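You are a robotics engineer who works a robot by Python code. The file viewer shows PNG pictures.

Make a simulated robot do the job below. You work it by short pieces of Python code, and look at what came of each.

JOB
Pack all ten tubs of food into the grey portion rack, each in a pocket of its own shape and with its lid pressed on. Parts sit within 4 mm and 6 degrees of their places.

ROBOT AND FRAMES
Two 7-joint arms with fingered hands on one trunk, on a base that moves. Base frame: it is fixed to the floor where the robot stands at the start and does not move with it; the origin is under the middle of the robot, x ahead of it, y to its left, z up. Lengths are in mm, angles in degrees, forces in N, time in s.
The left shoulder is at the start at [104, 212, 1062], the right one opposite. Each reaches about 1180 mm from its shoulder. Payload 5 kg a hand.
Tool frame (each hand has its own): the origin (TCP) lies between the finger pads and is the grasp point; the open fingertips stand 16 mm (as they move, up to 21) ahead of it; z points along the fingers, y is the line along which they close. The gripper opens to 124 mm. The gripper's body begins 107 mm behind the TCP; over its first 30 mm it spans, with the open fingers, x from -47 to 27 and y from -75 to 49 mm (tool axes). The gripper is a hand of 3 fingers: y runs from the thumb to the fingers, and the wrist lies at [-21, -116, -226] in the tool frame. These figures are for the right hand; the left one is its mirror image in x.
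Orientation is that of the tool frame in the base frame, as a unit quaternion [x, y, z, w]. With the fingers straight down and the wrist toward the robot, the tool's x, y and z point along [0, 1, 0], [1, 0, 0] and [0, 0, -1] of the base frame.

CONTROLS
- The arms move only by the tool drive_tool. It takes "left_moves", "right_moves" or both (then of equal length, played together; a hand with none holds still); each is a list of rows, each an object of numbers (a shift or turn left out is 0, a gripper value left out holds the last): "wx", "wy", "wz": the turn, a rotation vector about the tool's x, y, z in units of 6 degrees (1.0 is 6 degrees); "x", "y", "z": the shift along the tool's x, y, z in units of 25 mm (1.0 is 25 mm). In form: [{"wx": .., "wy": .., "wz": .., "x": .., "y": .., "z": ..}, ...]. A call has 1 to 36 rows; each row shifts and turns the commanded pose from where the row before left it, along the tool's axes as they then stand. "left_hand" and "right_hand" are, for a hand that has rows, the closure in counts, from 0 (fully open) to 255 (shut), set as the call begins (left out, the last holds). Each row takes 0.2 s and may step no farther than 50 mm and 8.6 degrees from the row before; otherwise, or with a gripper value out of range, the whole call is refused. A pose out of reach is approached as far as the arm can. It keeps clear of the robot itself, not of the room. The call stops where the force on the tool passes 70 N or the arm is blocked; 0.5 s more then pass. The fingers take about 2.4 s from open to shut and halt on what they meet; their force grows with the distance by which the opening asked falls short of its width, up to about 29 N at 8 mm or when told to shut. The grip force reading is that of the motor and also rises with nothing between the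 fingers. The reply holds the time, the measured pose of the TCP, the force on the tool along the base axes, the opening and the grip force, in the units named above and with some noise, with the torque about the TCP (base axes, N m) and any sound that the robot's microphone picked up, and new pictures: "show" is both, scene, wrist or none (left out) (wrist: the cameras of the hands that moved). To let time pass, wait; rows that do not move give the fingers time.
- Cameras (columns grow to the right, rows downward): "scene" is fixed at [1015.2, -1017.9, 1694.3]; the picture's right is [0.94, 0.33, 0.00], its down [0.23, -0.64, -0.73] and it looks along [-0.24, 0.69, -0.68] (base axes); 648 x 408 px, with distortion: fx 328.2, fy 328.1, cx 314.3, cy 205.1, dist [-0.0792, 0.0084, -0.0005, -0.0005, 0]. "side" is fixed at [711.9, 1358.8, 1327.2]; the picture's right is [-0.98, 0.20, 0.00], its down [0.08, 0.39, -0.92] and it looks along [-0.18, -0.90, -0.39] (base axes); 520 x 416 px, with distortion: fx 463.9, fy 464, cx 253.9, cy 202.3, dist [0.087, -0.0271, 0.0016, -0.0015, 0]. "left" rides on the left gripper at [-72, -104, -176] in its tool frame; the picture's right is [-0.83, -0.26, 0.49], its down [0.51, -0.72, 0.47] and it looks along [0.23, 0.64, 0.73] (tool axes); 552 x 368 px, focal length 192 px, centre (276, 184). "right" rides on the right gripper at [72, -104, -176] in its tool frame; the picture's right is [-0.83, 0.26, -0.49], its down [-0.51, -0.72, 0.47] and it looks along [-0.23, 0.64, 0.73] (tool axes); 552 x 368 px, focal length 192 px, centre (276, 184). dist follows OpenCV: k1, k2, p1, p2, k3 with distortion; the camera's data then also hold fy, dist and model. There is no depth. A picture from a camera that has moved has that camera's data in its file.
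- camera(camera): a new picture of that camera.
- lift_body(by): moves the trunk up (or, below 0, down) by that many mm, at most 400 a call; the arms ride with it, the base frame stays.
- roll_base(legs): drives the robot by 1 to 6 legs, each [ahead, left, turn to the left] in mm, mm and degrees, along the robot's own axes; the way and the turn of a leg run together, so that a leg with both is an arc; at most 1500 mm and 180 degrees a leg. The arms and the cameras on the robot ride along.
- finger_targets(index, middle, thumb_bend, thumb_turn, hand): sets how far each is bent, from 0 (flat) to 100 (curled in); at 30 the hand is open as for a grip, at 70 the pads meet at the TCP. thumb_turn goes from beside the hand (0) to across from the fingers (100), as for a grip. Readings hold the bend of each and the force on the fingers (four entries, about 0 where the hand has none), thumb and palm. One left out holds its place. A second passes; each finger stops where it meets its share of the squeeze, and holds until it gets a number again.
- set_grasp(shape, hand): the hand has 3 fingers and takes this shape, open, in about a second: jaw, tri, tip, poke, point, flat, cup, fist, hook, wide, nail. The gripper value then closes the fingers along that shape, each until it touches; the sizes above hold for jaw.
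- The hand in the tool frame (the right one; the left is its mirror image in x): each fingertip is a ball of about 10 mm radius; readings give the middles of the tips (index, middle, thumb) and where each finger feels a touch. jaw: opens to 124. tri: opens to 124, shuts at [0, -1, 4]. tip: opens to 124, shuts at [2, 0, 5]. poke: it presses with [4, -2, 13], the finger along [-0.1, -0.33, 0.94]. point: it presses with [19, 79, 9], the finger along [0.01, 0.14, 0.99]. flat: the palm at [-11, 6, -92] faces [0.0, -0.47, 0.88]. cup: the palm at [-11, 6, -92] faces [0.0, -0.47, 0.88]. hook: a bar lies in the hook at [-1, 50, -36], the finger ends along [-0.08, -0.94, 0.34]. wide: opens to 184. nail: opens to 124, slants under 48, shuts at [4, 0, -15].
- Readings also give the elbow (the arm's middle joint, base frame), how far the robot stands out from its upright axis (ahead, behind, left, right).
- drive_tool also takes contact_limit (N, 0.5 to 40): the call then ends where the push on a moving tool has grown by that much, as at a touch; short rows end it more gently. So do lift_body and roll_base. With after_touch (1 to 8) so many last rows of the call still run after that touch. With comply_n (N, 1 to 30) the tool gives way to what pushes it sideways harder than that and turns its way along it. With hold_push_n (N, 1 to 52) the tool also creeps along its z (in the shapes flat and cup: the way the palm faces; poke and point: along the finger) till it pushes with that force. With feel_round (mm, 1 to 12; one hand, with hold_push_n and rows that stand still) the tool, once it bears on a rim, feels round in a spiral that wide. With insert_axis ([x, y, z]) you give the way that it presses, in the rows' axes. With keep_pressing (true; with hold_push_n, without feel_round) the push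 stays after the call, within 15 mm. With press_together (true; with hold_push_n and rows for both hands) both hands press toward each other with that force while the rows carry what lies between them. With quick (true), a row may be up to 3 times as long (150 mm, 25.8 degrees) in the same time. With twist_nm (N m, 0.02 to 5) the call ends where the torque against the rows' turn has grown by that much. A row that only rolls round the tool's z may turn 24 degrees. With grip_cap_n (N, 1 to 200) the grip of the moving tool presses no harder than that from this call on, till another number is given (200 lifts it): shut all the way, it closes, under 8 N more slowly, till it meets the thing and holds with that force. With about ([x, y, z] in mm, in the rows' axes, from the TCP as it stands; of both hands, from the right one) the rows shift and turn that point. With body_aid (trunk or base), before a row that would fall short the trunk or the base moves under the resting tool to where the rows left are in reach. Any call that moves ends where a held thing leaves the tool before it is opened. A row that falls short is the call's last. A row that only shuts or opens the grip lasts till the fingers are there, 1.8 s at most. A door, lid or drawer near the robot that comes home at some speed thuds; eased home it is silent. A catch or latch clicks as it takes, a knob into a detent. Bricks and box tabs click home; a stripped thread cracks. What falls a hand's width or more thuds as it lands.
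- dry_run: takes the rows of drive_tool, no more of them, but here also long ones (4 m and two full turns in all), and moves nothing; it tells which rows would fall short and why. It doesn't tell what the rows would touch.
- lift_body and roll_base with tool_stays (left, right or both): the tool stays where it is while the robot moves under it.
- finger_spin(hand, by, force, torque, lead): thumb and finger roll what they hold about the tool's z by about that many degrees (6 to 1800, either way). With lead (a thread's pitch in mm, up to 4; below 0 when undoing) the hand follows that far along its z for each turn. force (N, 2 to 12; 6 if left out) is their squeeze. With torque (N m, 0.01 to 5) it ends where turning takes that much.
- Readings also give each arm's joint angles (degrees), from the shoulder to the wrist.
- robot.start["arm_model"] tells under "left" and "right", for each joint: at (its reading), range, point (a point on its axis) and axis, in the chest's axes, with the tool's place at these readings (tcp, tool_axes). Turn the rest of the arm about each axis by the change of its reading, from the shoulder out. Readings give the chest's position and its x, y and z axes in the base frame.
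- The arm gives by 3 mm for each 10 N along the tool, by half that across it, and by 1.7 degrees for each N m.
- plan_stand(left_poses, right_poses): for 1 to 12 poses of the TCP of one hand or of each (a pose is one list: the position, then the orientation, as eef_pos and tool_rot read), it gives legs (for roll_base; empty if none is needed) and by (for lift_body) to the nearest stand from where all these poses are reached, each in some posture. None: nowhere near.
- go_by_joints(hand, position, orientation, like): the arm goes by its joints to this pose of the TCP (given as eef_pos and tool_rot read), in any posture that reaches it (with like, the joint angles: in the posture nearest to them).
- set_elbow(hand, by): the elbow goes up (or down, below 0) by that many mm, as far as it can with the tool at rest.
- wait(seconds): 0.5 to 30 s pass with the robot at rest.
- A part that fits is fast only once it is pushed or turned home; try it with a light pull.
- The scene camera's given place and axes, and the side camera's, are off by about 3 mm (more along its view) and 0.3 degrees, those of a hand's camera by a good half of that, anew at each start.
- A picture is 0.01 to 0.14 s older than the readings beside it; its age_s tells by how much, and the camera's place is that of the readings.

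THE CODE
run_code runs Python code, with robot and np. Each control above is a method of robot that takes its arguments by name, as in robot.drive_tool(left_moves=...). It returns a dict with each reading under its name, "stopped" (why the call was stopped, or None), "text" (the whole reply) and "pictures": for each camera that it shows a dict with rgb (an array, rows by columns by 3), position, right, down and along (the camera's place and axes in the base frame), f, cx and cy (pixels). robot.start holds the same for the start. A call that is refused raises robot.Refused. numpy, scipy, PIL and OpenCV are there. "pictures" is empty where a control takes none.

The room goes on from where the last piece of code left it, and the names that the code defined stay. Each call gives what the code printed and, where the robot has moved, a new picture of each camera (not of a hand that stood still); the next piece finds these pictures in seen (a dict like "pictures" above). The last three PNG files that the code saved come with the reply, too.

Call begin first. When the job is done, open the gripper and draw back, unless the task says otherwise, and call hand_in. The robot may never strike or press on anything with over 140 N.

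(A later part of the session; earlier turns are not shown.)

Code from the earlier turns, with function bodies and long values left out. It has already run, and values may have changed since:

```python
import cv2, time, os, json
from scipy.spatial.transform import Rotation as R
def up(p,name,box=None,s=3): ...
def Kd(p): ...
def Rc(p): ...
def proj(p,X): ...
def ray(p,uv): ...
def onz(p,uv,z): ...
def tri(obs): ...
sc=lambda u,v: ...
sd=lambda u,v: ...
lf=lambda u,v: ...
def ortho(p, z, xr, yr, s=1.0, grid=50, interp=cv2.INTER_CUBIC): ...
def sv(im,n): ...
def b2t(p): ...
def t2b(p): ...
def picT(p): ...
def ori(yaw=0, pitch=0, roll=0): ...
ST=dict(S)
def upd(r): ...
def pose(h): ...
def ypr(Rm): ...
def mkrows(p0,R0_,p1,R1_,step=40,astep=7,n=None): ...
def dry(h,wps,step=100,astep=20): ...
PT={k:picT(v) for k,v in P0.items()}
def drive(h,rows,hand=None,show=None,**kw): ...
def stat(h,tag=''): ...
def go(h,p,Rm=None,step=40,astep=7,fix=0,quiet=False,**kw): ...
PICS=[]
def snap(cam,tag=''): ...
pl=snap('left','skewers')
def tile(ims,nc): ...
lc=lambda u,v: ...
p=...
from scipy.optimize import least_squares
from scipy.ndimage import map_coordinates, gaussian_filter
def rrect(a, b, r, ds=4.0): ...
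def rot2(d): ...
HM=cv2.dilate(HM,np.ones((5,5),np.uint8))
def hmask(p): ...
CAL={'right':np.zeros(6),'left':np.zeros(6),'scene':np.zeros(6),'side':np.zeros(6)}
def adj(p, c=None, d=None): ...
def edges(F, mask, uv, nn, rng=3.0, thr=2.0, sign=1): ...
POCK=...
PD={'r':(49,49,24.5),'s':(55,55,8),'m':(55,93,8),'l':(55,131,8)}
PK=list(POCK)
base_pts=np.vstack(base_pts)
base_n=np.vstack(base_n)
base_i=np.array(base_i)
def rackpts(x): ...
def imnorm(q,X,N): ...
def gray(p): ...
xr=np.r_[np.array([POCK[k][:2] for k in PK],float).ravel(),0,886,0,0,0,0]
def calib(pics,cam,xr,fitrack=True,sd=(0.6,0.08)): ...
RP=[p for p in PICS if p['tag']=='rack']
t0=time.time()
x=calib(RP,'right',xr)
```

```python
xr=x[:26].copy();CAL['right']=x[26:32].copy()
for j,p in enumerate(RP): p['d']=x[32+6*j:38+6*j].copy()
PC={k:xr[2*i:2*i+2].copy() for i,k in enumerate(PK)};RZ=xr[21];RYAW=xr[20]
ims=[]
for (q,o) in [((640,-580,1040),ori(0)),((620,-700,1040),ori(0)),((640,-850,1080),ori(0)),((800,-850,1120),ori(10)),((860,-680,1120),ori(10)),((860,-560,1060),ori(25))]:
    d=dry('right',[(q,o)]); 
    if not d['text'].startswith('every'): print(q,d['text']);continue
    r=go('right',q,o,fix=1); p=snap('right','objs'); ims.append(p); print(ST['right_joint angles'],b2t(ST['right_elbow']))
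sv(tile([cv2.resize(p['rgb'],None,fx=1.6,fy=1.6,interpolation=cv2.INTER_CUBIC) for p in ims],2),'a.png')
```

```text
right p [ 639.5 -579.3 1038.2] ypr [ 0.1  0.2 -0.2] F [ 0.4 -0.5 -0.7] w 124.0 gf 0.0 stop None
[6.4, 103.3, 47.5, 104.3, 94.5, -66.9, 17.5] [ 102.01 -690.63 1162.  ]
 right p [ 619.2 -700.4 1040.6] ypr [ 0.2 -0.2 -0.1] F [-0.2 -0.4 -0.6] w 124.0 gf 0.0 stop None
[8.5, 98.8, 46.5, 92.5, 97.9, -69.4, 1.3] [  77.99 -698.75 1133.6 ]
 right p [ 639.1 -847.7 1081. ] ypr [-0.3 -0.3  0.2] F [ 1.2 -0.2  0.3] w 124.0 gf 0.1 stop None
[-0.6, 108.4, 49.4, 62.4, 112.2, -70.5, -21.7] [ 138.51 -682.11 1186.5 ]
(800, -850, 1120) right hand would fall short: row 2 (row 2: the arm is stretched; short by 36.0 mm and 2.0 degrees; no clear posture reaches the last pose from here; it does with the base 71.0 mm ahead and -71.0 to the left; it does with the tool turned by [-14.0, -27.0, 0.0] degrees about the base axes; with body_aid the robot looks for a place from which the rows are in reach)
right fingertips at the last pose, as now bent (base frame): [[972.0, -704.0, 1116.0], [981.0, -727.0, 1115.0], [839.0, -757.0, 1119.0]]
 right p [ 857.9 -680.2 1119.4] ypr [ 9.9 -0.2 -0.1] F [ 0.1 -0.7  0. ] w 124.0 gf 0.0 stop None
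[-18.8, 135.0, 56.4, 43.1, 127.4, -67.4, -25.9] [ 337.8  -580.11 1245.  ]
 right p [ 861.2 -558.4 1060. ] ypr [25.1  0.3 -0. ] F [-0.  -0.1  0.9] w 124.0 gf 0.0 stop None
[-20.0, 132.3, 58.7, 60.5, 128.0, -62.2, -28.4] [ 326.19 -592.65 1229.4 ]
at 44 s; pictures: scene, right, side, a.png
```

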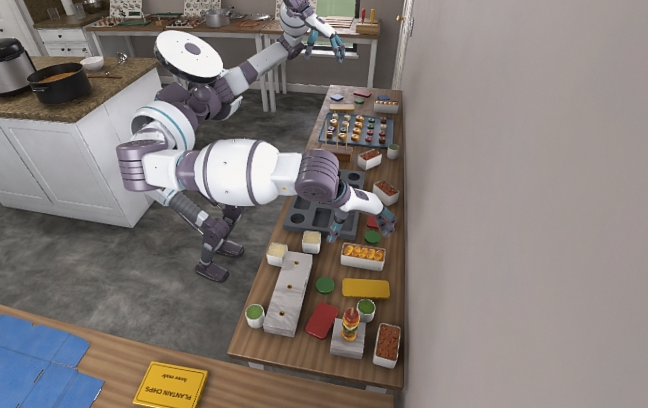

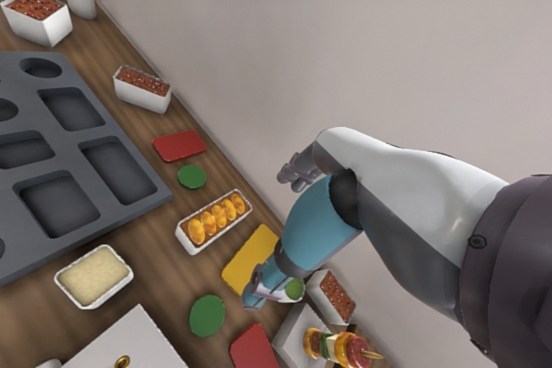

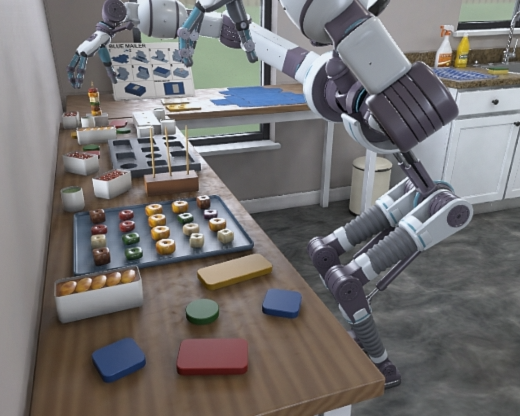

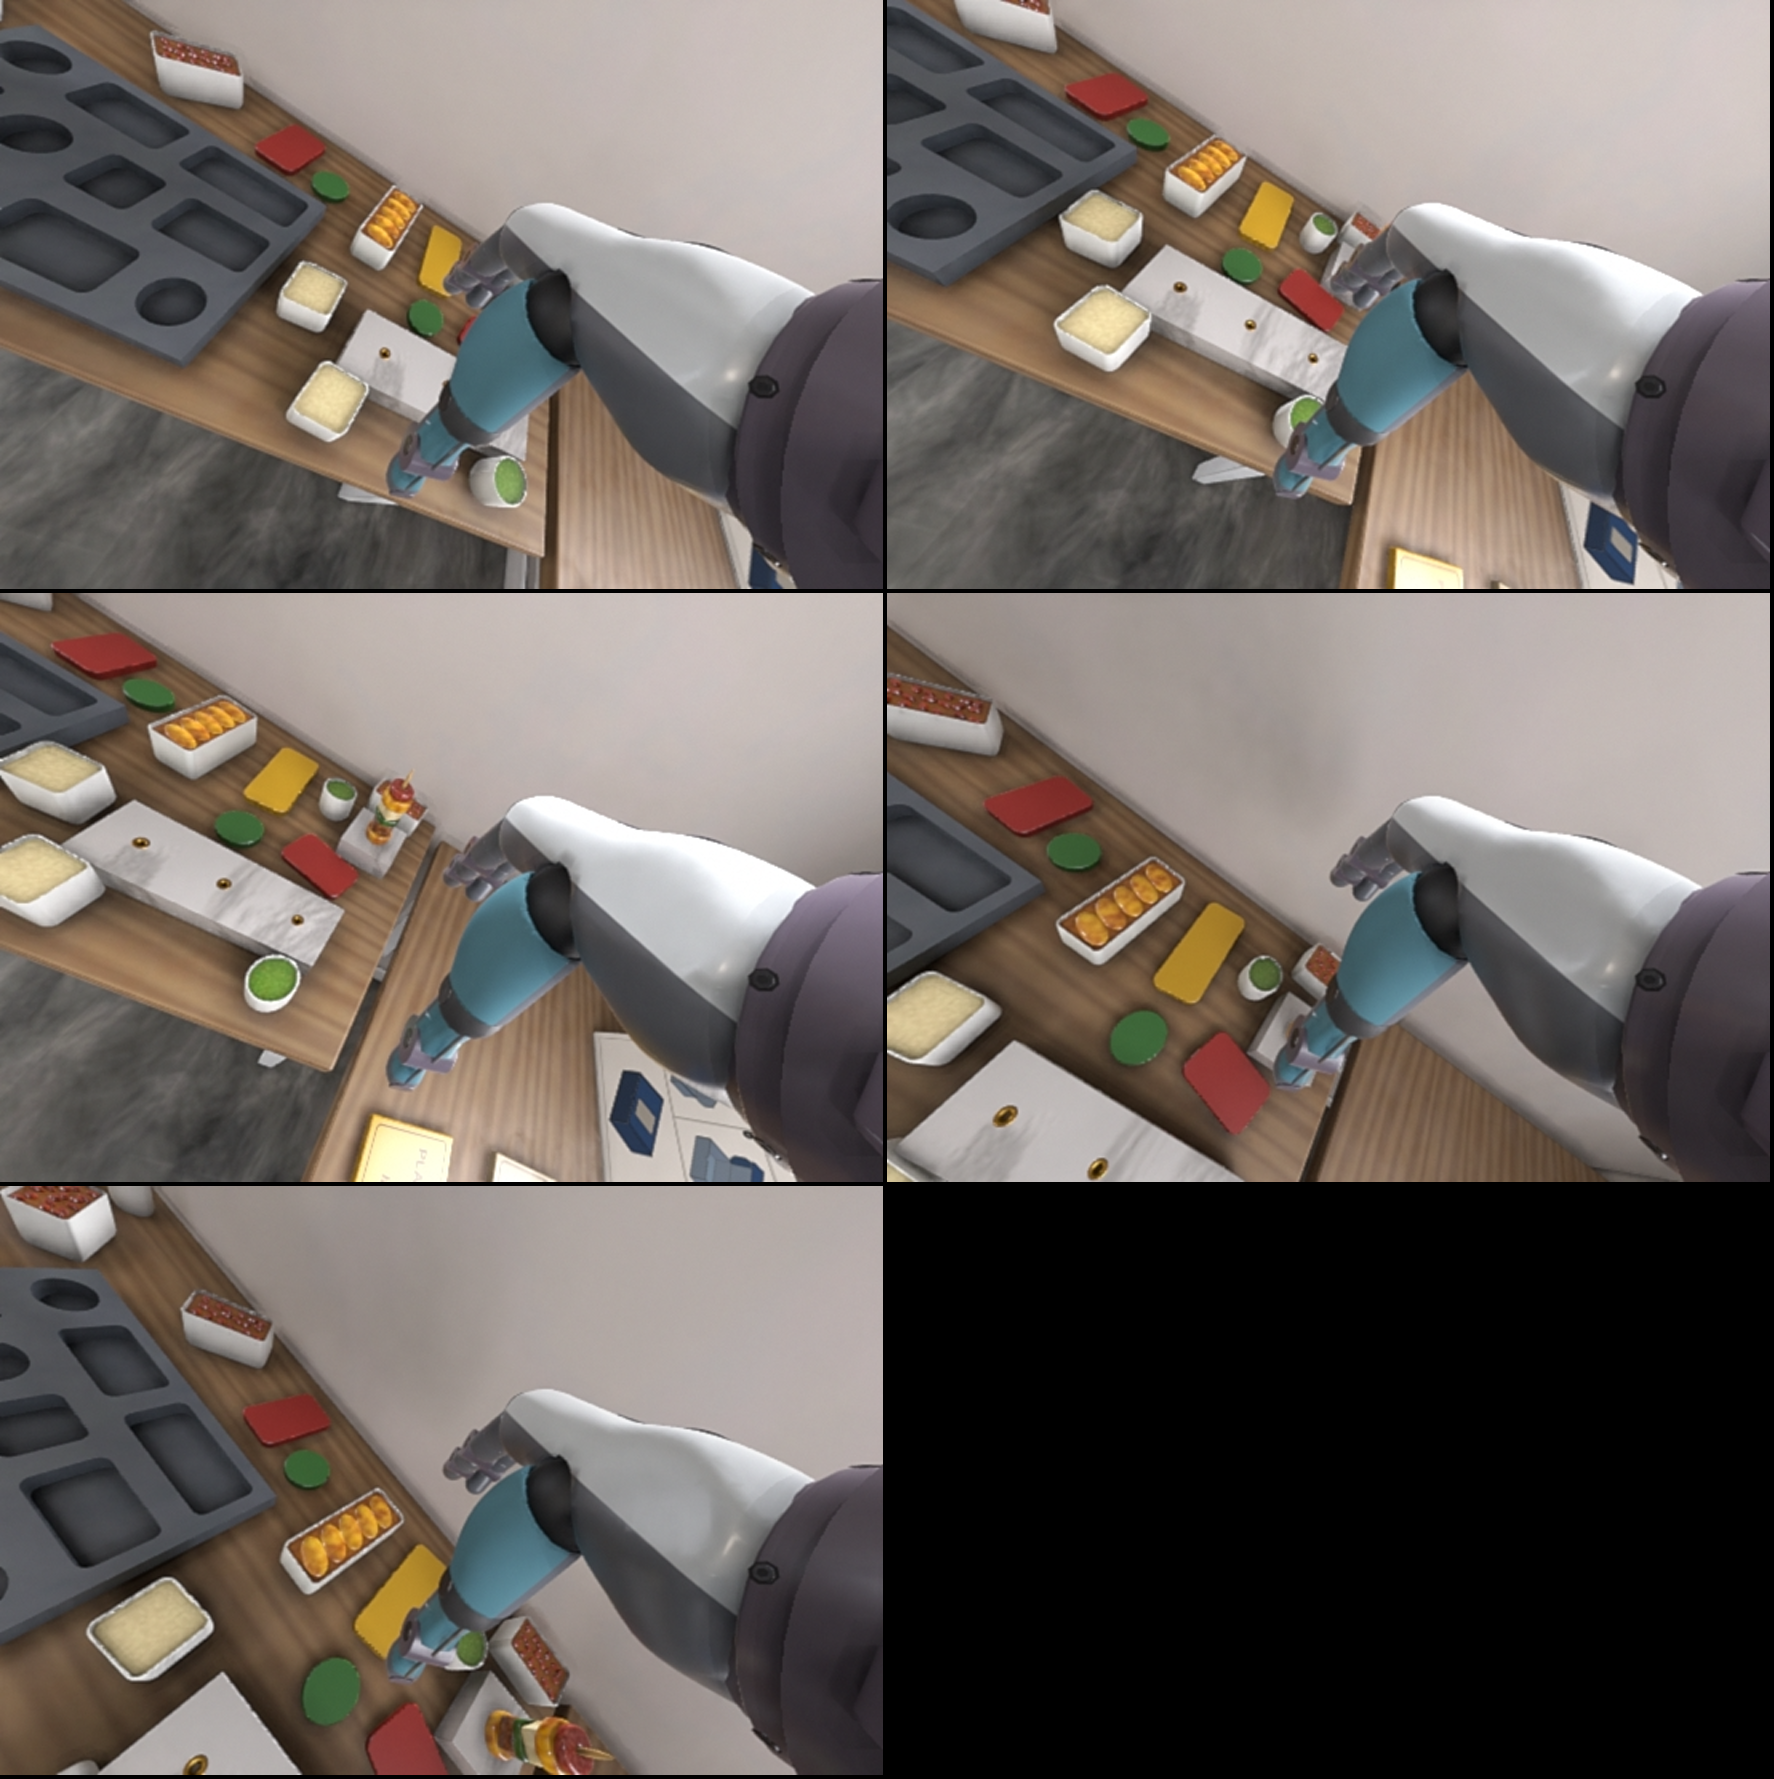

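```python
def feat(p,col):
    key='F'+col
    if key not in p:
        im=p['rgb'].astype(float);r,g,b=im[...,0],im[...,1],im[...,2]
        F={'w':b,'green':(g-r)*1.5,'red':(r-g)*1.0,'yellow':(r+g)/2-b,'blue':(b-r)}[col]
        p[key]=gaussian_filter(F,0.5)
    return p[key]
# object: dict(u,v,yaw,z0,h,a,b,r,col,taper); a along local u, b along local v
def objT(o):
    Rm=R.from_euler('zyx',[o['yaw'],o.get('ty',0),o.get('tx',0)],degrees=True).as_matrix()
    return Rm,np.array([o['u'],o['v'],o['z0']])
def outline(o,ref=None,ds=2.5):
    ref=ref or o
    pts,ns=rrect(ref['a'],ref['b'],min(ref['r'],ref['a']/2),ds)
    # deform to present dims
    r0=min(ref['r'],ref['a']/2); r1=o['a']/2 if o.get('round') else o['r']
    c=pts-ns*r0; h0=np.array([ref['a']/2-r0,ref['b']/2-r0]); b1=o['a'] if o.get('round') else o['b']
    h1=np.array([o['a']/2-r1,b1/2-r1]); c=c*np.where(h0>1e-6,h1/np.maximum(h0,1e-6),0)
    pts=c+ns*r1
    Rm,t=objT(o); z=np.zeros(len(pts))
    top=np.c_[pts,z+o['h']]@Rm.T+t; bot=np.c_[pts-ns*o.get('taper',0),z]@Rm.T+t
    return top,bot,np.c_[ns,z]@Rm.T
def draw(p,objs,s=5,pad=14,box=None,col=(0,255,255),pts=None,q=None):
    q=q or adj(p);objs=objs if isinstance(objs,list) else [objs];L=[]
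    for o in objs:
        top,bot,N=outline(o);fr=np.sum(N*(q['position']-bot),1)>0
        L+=[proj(q,top),proj(q,bot[fr])]
    A=np.vstack(L)
    if box is None:
        lo=np.floor(A.min(0)-pad).astype(int);hi=np.ceil(A.max(0)+pad).astype(int);H,W=p['rgb'].shape[:2]
        box=(max(lo[0],0),max(lo[1],0),min(hi[0],W),min(hi[1],H))
    if box[2]-box[0]<6 or box[3]-box[1]<6: return np.zeros((10,10,3),np.uint8)
    if s<0: s=-s/max(box[2]-box[0],box[3]-box[1])
    im=cv2.resize(np.ascontiguousarray(p['rgb'][box[1]:box[3],box[0]:box[2]]),None,fx=s,fy=s,interpolation=cv2.INTER_CUBIC)
    for P_,c in [(A,col)]+([(pts,(255,0,255))] if pts is not None else []):
        for u,v in P_:
            if abs(u)<3000 and abs(v)<3000: cv2.circle(im,(int(((u-box[0]+.5)*s-.5)*16),int(((v-box[1]+.5)*s-.5)*16)),16,c,-1,cv2.LINE_AA,4)
    cv2.putText(im,str(p.get('id','')),(3,14),0,0.5,(255,255,0),1)
    return im
SIG={'u':20,'v':20,'yaw':20,'z0':10,'h':10,'a':5,'b':5,'r':3,'taper':2,'tx':5,'ty':5}
def fitobj(o,pics,free=('u','v','yaw'),rngs=(5,3,2,1.5),thr=6,toponly=False,verbose=True,zmin=None):
    o=dict(o);free=[f for f in free if not(o.get('round') and f in('yaw','b','r'))];x0=np.array([o.get(f,0) for f in free],float);sg=np.array([SIG[f] for f in free])
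    qs=[adj(p) for p in pics]
    for rng in rngs:
        ref=dict(o);top,bot,N=outline(o);obs=[]
        for p,q in zip(pics,qs):
            if (top.mean(0)-q['position'])@q['along']<60: obs.append(None);continue
            cs=np.sum(N*(q['position']-bot),1);fr=cs>0
            X=np.where(fr[:,None],bot,top);uv,nn=imnorm(q,X,N)
            e,ok,b=edges(feat(p,o['col']),hmask(p),uv,nn,rng,thr,-1)
            if toponly: ok&=~fr
            obs.append((fr,ok,e[ok],nn[ok]))
        def res(x,raw=False):
            oo=dict(o);oo.update(zip(free,x));top,bot,_=outline(oo,ref);out=[]
            for ob,q in zip(obs,qs):
                if ob is None: out.append(np.zeros(0));continue
                fr,ok,e,nn=ob;X=np.where(fr[:,None],bot,top)[ok]
                out.append(np.sum((proj(q,X)-e)*nn,1) if len(X) else np.zeros(0))
            if raw: return out
            r=np.concatenate(out)/max(0.4,rng/4)
            return np.r_[np.sign(r)*np.sqrt(np.log1p(r*r)),(x-x0)/sg]
        s=least_squares(res,[o.get(f,0) for f in free],max_nfev=15);o.update(zip(free,map(float,s.x)))
    if o.get('round'): o['b']=o['a'];o['r']=o['a']/2
    rr=res(s.x,True);al=np.concatenate(rr)
    if verbose: print(o.get('name',''),{f:round(o[f],1) for f in free},'n',len(al),'med px %.2f'%(np.median(np.abs(al)) if len(al) else -1))
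    return o
TZ=858
TD={'r':dict(a=46,b=46,r=23,round=True),'s':dict(a=52,b=52,r=7),'m':dict(a=52,b=90,r=7),'l':dict(a=52,b=128,r=7)}
LD={'r':dict(a=53,b=53,r=26.5,round=True,col='green'),'s':dict(a=59,b=59,r=10,col='blue'),'m':dict(a=59,b=97,r=10,col='red'),'l':dict(a=59,b=135,r=10,col='yellow')}
def tub(n,u,v,yaw=0): return dict(name=n,u=u,v=v,yaw=yaw,z0=TZ,h=50,col='w',**TD[n[0]])
def lid(n,u,v,yaw=0): return dict(name=n,u=u,v=v,yaw=yaw,z0=TZ,h=12,**LD[n[1]])
AP=[p for p in PICS if p['cam']=='right']
sv(tile([ortho(adj(PICS[i]),z,(560,1040),(-880,-80),1.1) for i,z in [(15,870),(17,870),(18,870),(19,870)]],2),'a.png')
print([(p['id'],p['cam'],p['tag']) for p in PICS])
```

```text
[(0, 'right', 'rack'), (1, 'left', 'skewers'), (2, 'side', 'start'), (3, 'scene', 'start'), (4, 'right', 'rack'), (5, 'right', 'rack'), (6, 'right', 'rack'), (7, 'right', 'rack'), (8, 'right', 'rack'), (9, 'right', 'rack'), (10, 'right', 'rack'), (11, 'right', 'rack'), (12, 'right', 'rack'), (13, 'right', 'rack'), (14, 'right', 'rack'), (15, 'right', 'objs'), (16, 'right', 'objs'), (17, 'right', 'objs'), (18, 'right', 'objs'), (19, 'right', 'objs')]
at 44 s; pictures: a.png
```

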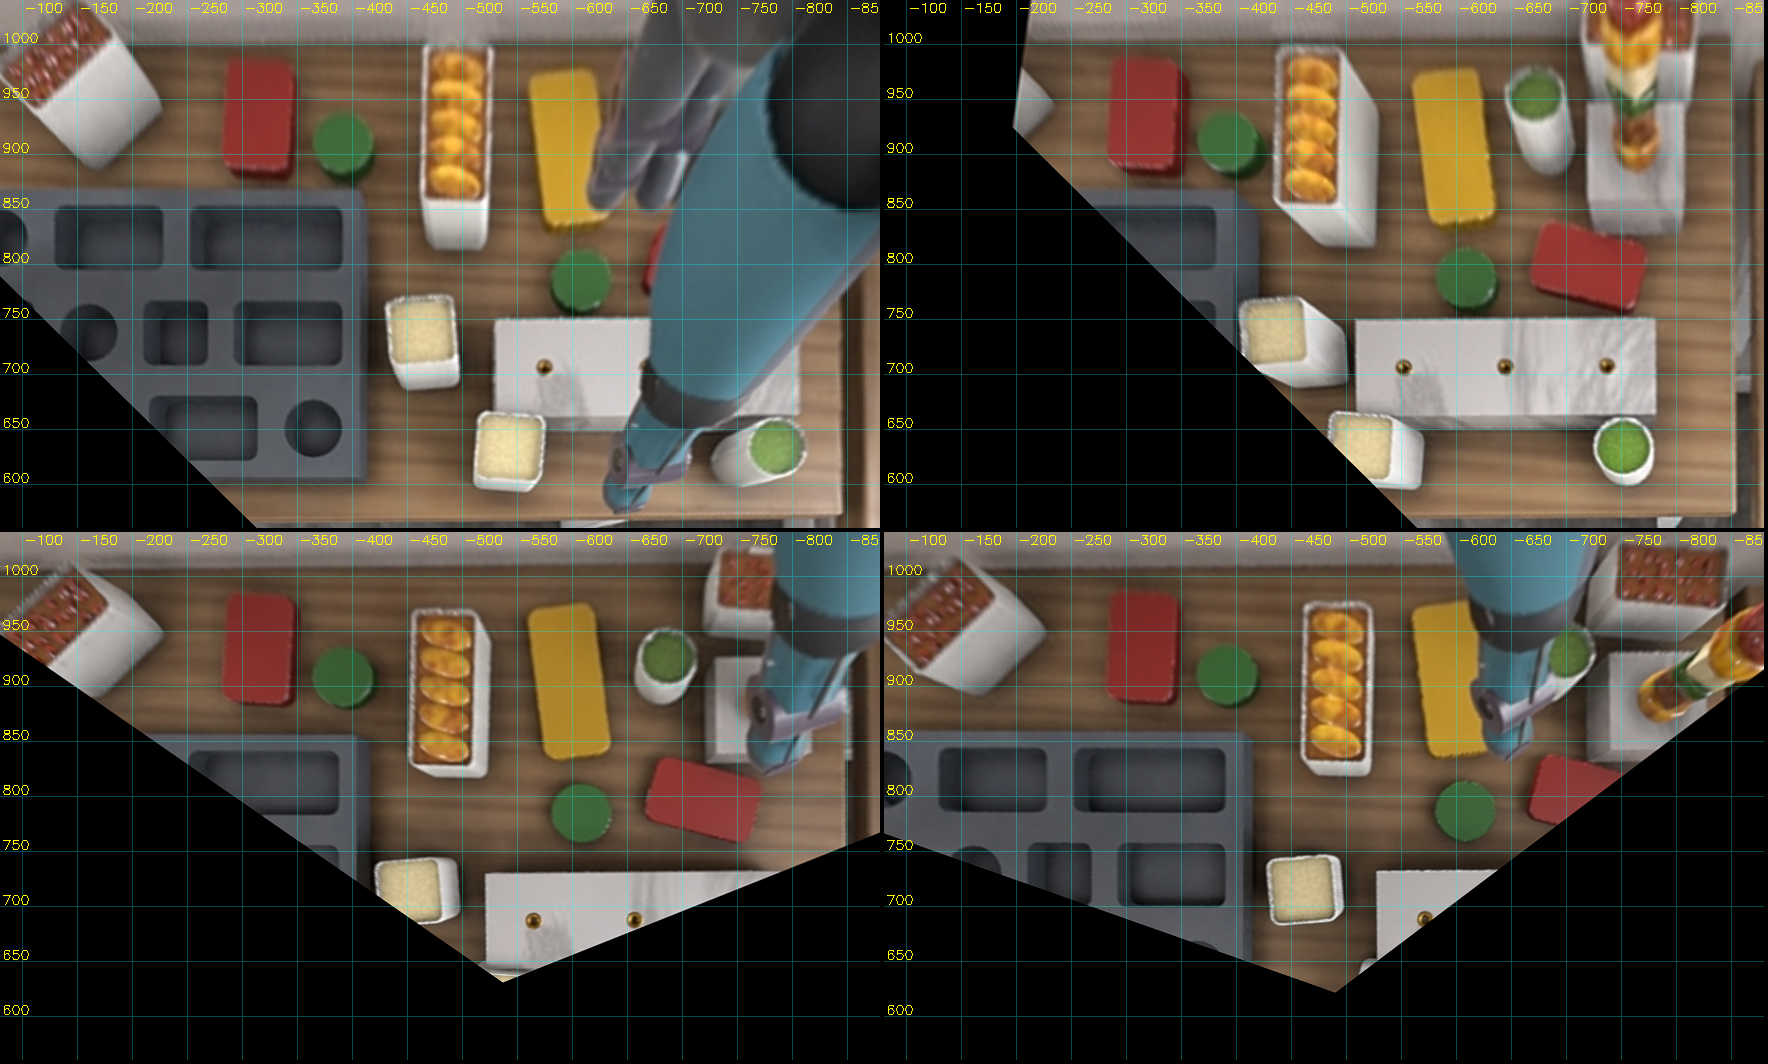

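```python
O={}
for o in [tub('sA',717,-468,3),tub('sB',624,-541,-3),tub('lA',887,-495,90),tub('rA',623,-754),tub('rB',912,-682),tub('mA',942,-172,41),tub('mB',866,32,-40),tub('mC',975,-766,-4),tub('rC',960,116),
          lid('Lr1',908,-392),lid('Lr2',786,-608),lid('Lm1',936,-317,88),lid('Lm2',797,-719,-14),lid('Ll1',905,-597,96)]:
    o=fitobj(o,AP,verbose=False)
    O[o['name']]=o
    o2=fitobj(o,AP,free=('u','v','yaw','z0','h','a','b','r'),rngs=(3,2,1.5,1.2))
    O[o['name']+'_f']=o2
def best(o,pics,n=4):
    sc_=[]
    for p in pics:
        q=adj(p);top,bot,N=outline(o);A=np.vstack([top,bot])
        if (top.mean(0)-q['position'])@q['along']<60: continue
        uv=proj(q,A);H,W=p['rgb'].shape[:2];ins=(uv[:,0]>2)&(uv[:,0]<W-3)&(uv[:,1]>2)&(uv[:,1]<H-3)
        ui=np.clip(uv.round().astype(int),0,[W-1,H-1]);vis=(ins&(hmask(p)[ui[:,1],ui[:,0]]==0)).mean()
        sc_.append((vis**3/np.linalg.norm(top.mean(0)-q['position']),p))
    sc_.sort(key=lambda a:-a[0]);return [p for s_,p in sc_[:n]]
sv(tile([draw(p,O[k+'_f'],-330,8) for k in('sA','lA','mA','rA','rB') for p in best(O[k],AP,5)],5),'a.png')
sv(tile([draw(p,O[k+'_f'],-330,8) for k in('Lr1','Lm1','Ll1','mC','mB') for p in best(O[k],AP,5)],5),'b.png')
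```

```text
sA {'u': 715.6, 'v': -468.8, 'yaw': 4.6, 'z0': 868.2, 'h': 44.0, 'a': 54.6, 'b': 54.7, 'r': 9.0} n 628 med px 0.16
sB {'u': 623.9, 'v': -538.6, 'yaw': -4.2, 'z0': 867.0, 'h': 37.8, 'a': 57.5, 'b': 54.6, 'r': 9.8} n 454 med px 0.20
lA {'u': 883.0, 'v': -496.6, 'yaw': 88.6, 'z0': 865.0, 'h': 49.1, 'a': 53.7, 'b': 127.9, 'r': 8.3} n 1245 med px 0.20
rA {'u': 623.2, 'v': -754.3, 'z0': 865.6, 'h': 46.2, 'a': 48.5} n 273 med px 0.35
rB {'u': 909.6, 'v': -681.5, 'z0': 866.0, 'h': 45.5, 'a': 48.2} n 285 med px 0.20
mA {'u': 941.0, 'v': -173.8, 'yaw': 44.0, 'z0': 862.0, 'h': 50.1, 'a': 51.7, 'b': 90.9, 'r': 9.7} n 959 med px 0.18
mB {'u': 863.5, 'v': 33.8, 'yaw': -44.4, 'z0': 863.6, 'h': 47.2, 'a': 55.2, 'b': 93.3, 'r': 13.0} n 857 med px 0.18
mC {'u': 972.6, 'v': -768.3, 'yaw': -3.7, 'z0': 865.4, 'h': 35.7, 'a': 54.0, 'b': 95.6, 'r': 11.7} n 180 med px 0.18
rC {'u': 962.4, 'v': 115.0, 'z0': 861.3, 'h': 52.5, 'a': 44.7} n 186 med px 0.19
Lr1 {'u': 908.8, 'v': -392.2, 'z0': 864.5, 'h': 7.7, 'a': 52.6} n 716 med px 0.20
Lr2 {'u': 785.1, 'v': -608.2, 'z0': 867.2, 'h': 5.2, 'a': 53.2} n 513 med px 0.19
Lm1 {'u': 936.3, 'v': -315.3, 'yaw': 86.7, 'z0': 867.5, 'h': 4.0, 'a': 60.6, 'b': 95.9, 'r': 13.6} n 1432 med px 0.16
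Lm2 {'u': 799.1, 'v': -719.6, 'yaw': -14.6, 'z0': 865.2, 'h': 8.3, 'a': 55.2, 'b': 98.5, 'r': 12.6} n 577 med px 0.22
Ll1 {'u': 903.9, 'v': -597.1, 'yaw': 97.1, 'z0': 873.5, 'h': -0.5, 'a': 60.6, 'b': 136.2, 'r': 12.8} n 999 med px 0.15
at 44 s; pictures: a.png, b.png
```

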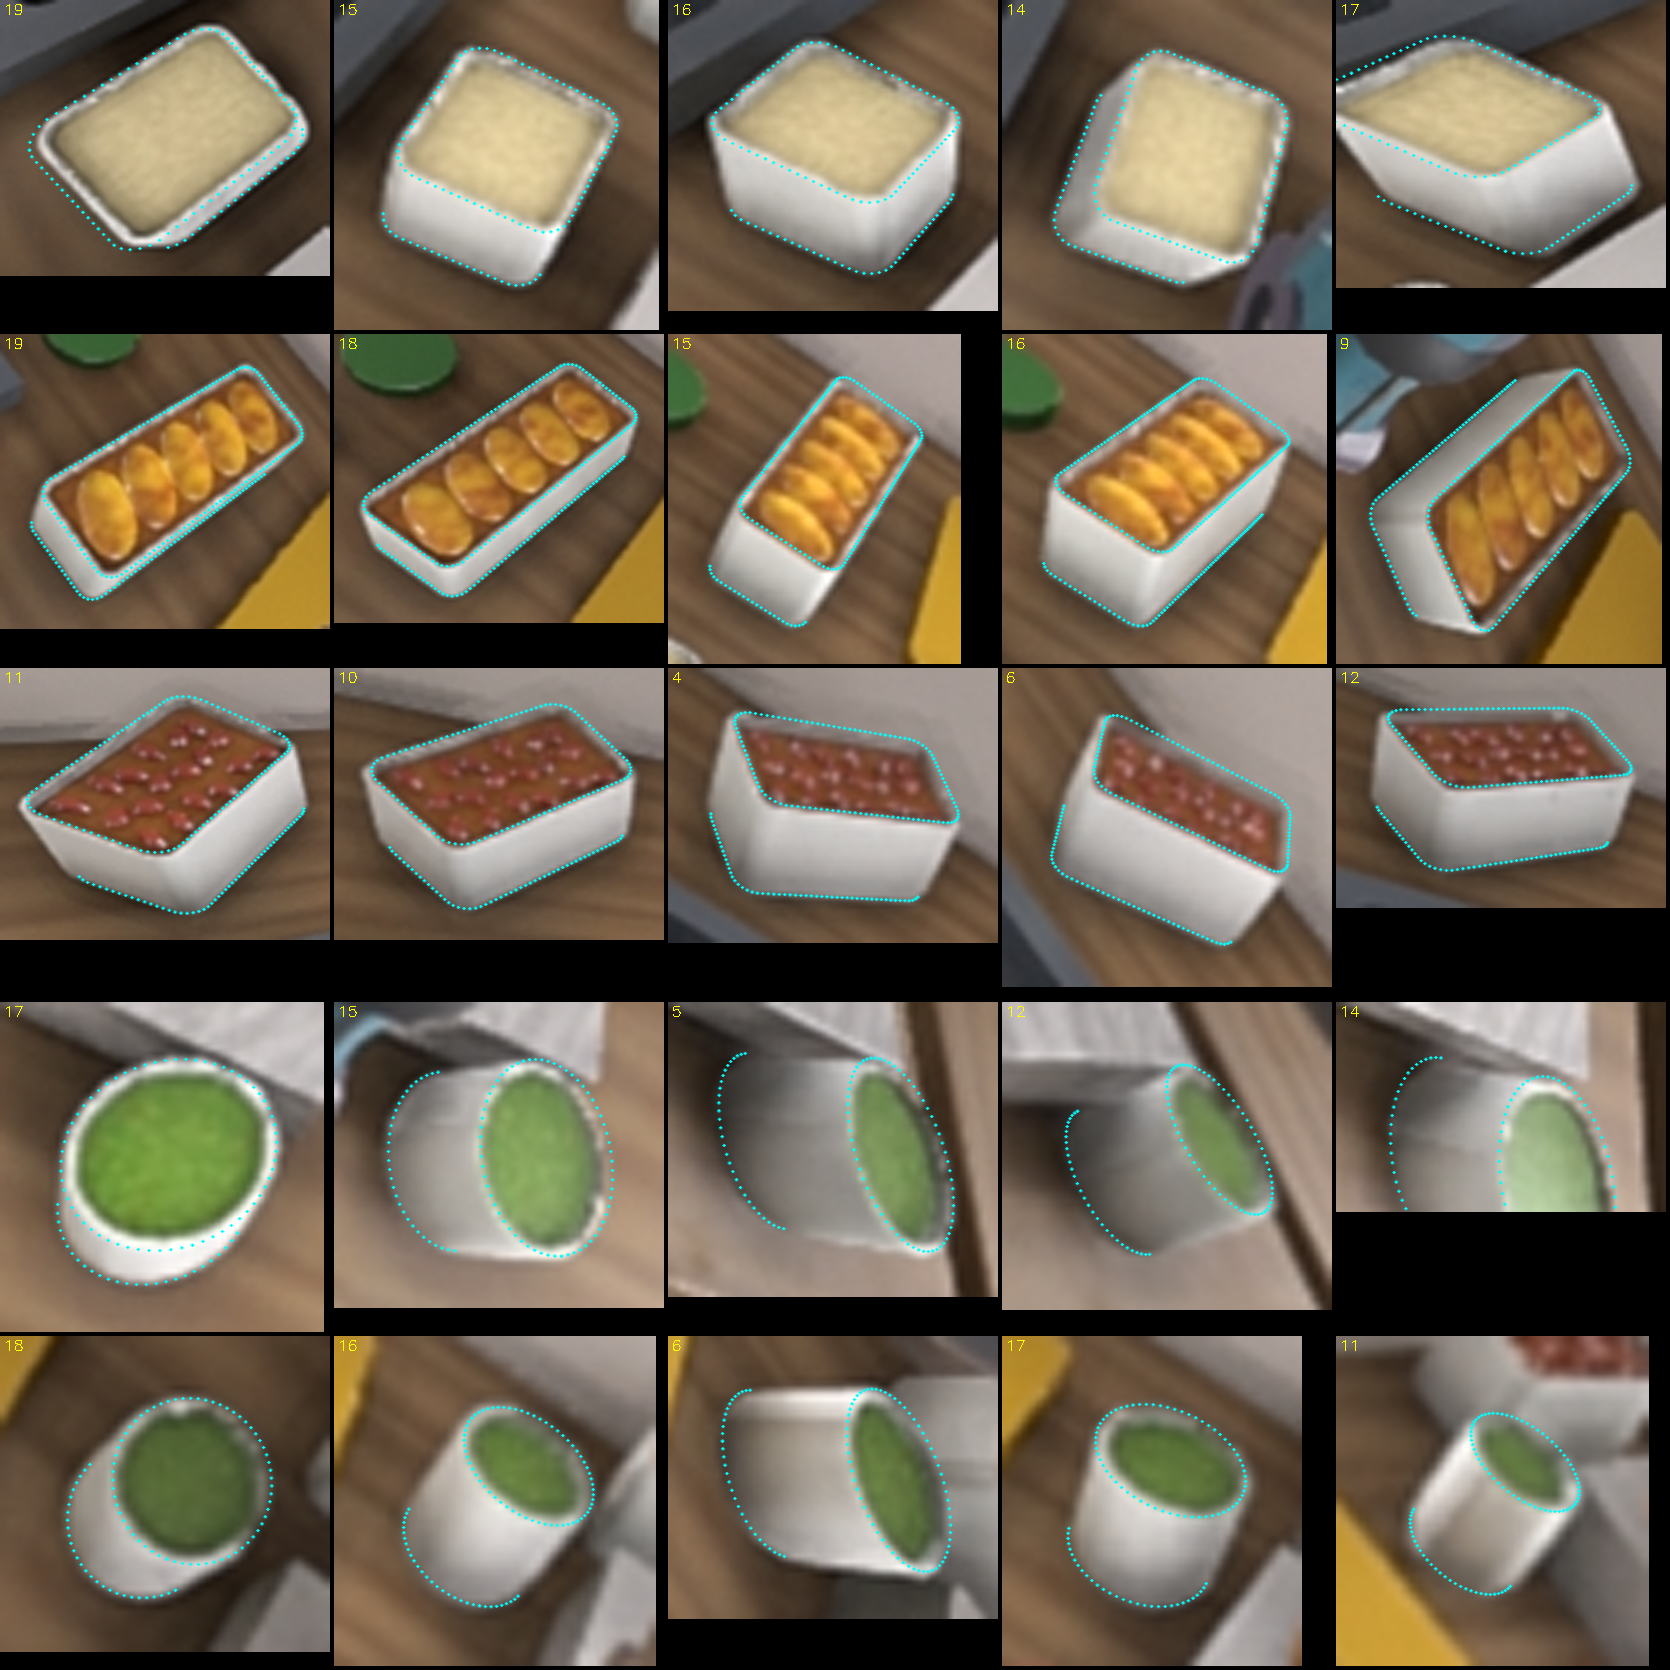

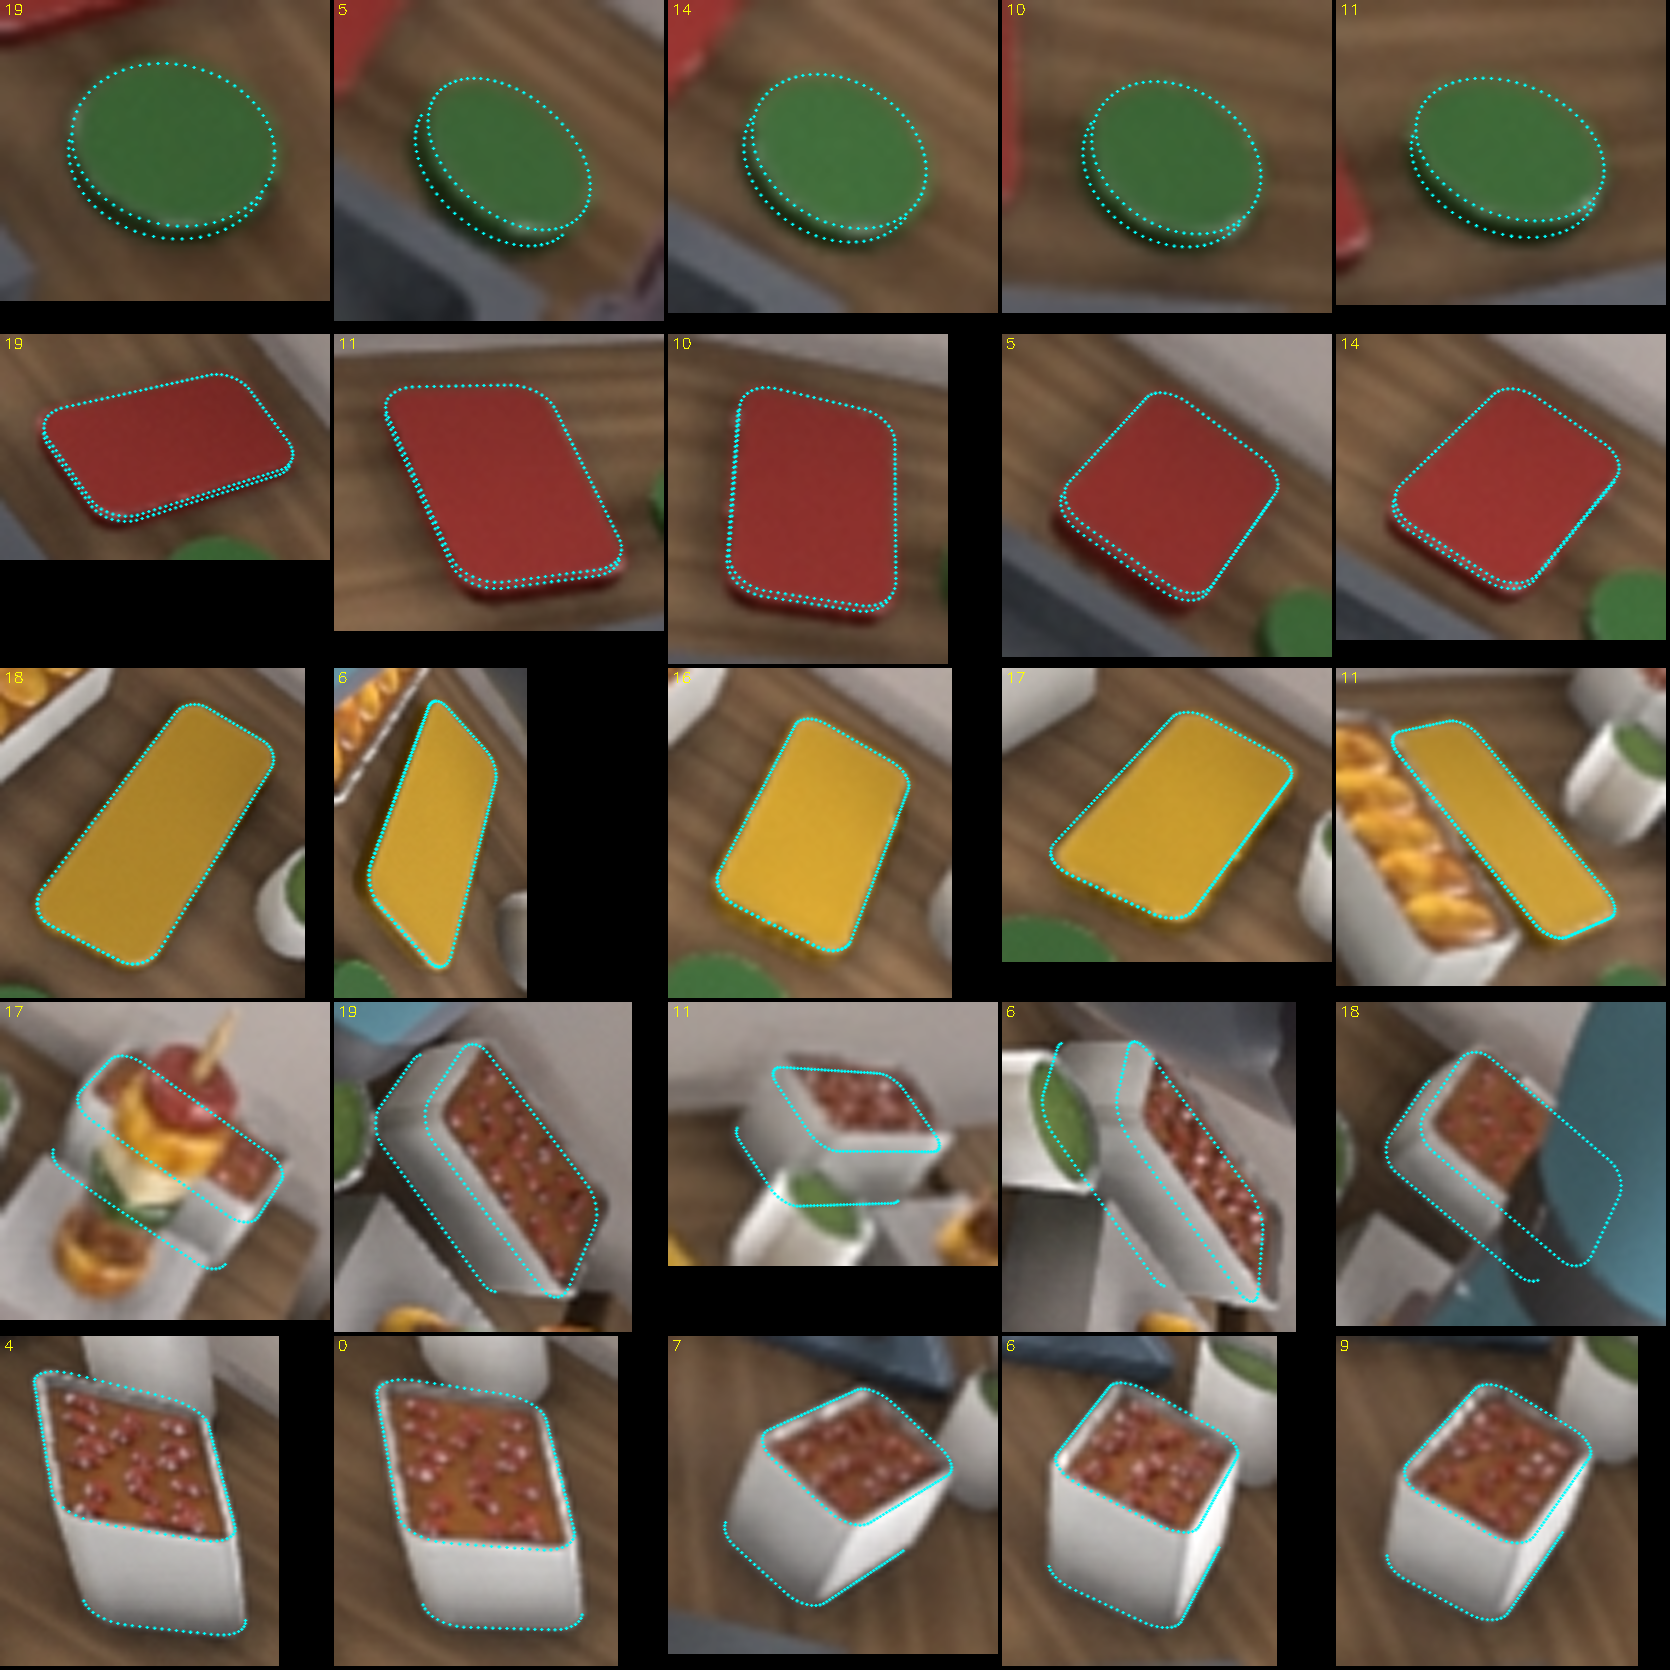

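```python
go('right',(680,-300,1080),ori(0),fix=1)
Z=[dict(x=0,y=0,z=0,wx=0,wy=0,wz=0)]
def grip(h,c,n=1,**kw):
    r=drive(h,Z*n,hand=c,**kw); return r
TAB=[]
for c in (0,40,70,90,105,120,135,150,165,180,200,255):
    r=grip('right',c,3); TAB.append((c,r['right_grip_width'],r['right_fingertips'])); print(c,r['right_grip_width'],r['right_grip_force'],r['right_bend'],r['right_fingertips'])
grip('right',130,3)
print(dry('left',[((600,-50,1080),ori(-30,20))])['text'])
```

```text
right p [ 681.2 -300.1 1080.9] ypr [ 0.1 -0.2 -0. ] F [-0.7  0.1 -0.2] w 124.0 gf 0.1 stop None
0 124.0 0.0 [30.0, 30.0, 30.0, 97.0] [[9.0, 71.4, 4.2], [-15.4, 71.8, 4.8], [-0.7, -72.4, 2.4]]
40 104.1 0.0 [37.0, 36.0, 36.0, 98.0] [[7.3, 61.3, 5.4], [-16.5, 61.6, 4.4], [0.2, -62.4, 3.7]]
70 88.7 0.0 [41.0, 41.0, 42.0, 99.0] [[8.1, 54.0, 5.5], [-15.9, 53.8, 5.1], [0.3, -55.9, 3.6]]
90 82.0 0.0 [44.0, 44.0, 44.0, 99.0] [[8.6, 49.8, 5.6], [-14.9, 49.5, 4.6], [-0.1, -51.5, 3.9]]
105 72.4 0.1 [47.0, 47.0, 47.0, 100.0] [[7.6, 44.9, 4.9], [-15.7, 45.2, 4.9], [0.4, -46.3, 4.5]]
120 64.4 0.0 [49.0, 49.0, 50.0, 100.0] [[7.7, 43.2, 5.5], [-16.2, 42.3, 4.9], [-0.5, -42.5, 3.6]]
135 55.7 0.0 [51.0, 51.0, 53.0, 100.0] [[8.0, 38.3, 5.1], [-15.8, 39.3, 4.7], [0.4, -39.1, 3.6]]
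150 51.0 0.1 [53.0, 53.0, 54.0, 100.0] [[7.4, 35.6, 4.4], [-15.1, 35.7, 5.3], [-0.7, -35.9, 3.8]]
165 42.1 0.0 [56.0, 56.0, 57.0, 100.0] [[7.9, 31.2, 4.8], [-15.2, 31.3, 5.8], [0.4, -31.5, 4.1]]
180 35.2 0.0 [58.0, 59.0, 59.0, 100.0] [[8.1, 28.6, 4.6], [-14.4, 27.5, 4.6], [-0.5, -28.8, 4.2]]
200 26.4 0.0 [62.0, 61.0, 62.0, 100.0] [[8.9, 23.2, 4.6], [-15.3, 23.4, 4.7], [0.4, -24.1, 3.2]]
255 0.1 28.6 [70.0, 72.0, 70.0, 100.0] [[9.3, 5.0, 5.7], [-15.4, 1.8, 2.9], [-0.7, -4.9, 2.8]]
every row is in reach
left fingertips at the last pose, as now bent (base frame): [[661.0, 0.0, 1052.0], [671.0, 23.0, 1051.0], [540.0, 58.0, 1103.0]]
at 65 s; pictures: scene, right, side
```

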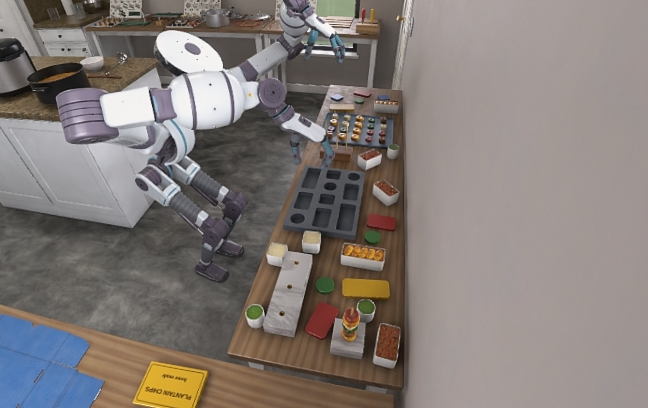

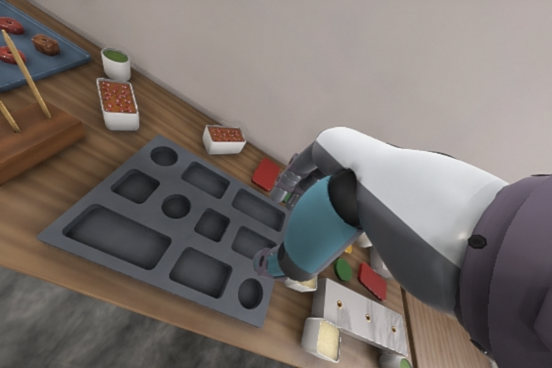

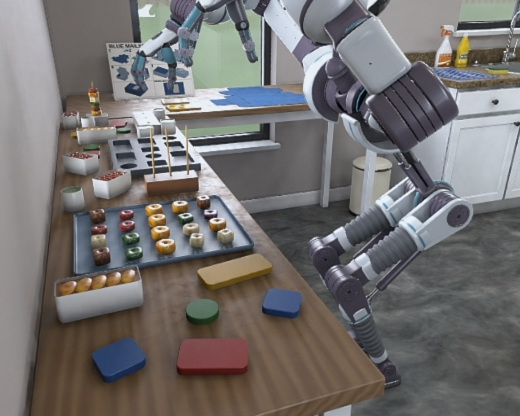

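```python
q=(690,-60,1150);o=ori(-60,-25)
d=dry('left',[((640,100,1200),ori(-40,-10)),(q,o)]);print(d['text'])
if d['text'].startswith('every'):
    go('left',(640,100,1200),ori(-40,-10));go('left',q,o)
    p=snap('left','hand');up(p,'a.png')
    print(pose('right'))
```

```text
every row is in reach
left fingertips at the last pose, as now bent (base frame): [[728.0, -23.0, 1176.0], [748.0, -8.0, 1176.0], [655.0, 86.0, 1118.0]]
 left p [ 641.1   98.2 1200.7] ypr [-40.1 -10.1   0.2] F [0.7 0.  0.4] w 124.1 gf 0.1 stop None
 left p [ 691.7  -58.4 1150.3] ypr [-59.8 -24.6  -0.1] F [-0.1 -0.5  0.8] w 124.2 gf 0.1 stop None
(array([ 680.69, -299.96, 1081.  ]), array([[-0.,  1.,  0.],
       [ 1.,  0., -0.],
       [-0.,  0., -1.]]))
at 68 s; pictures: scene, left, side, a.png
```

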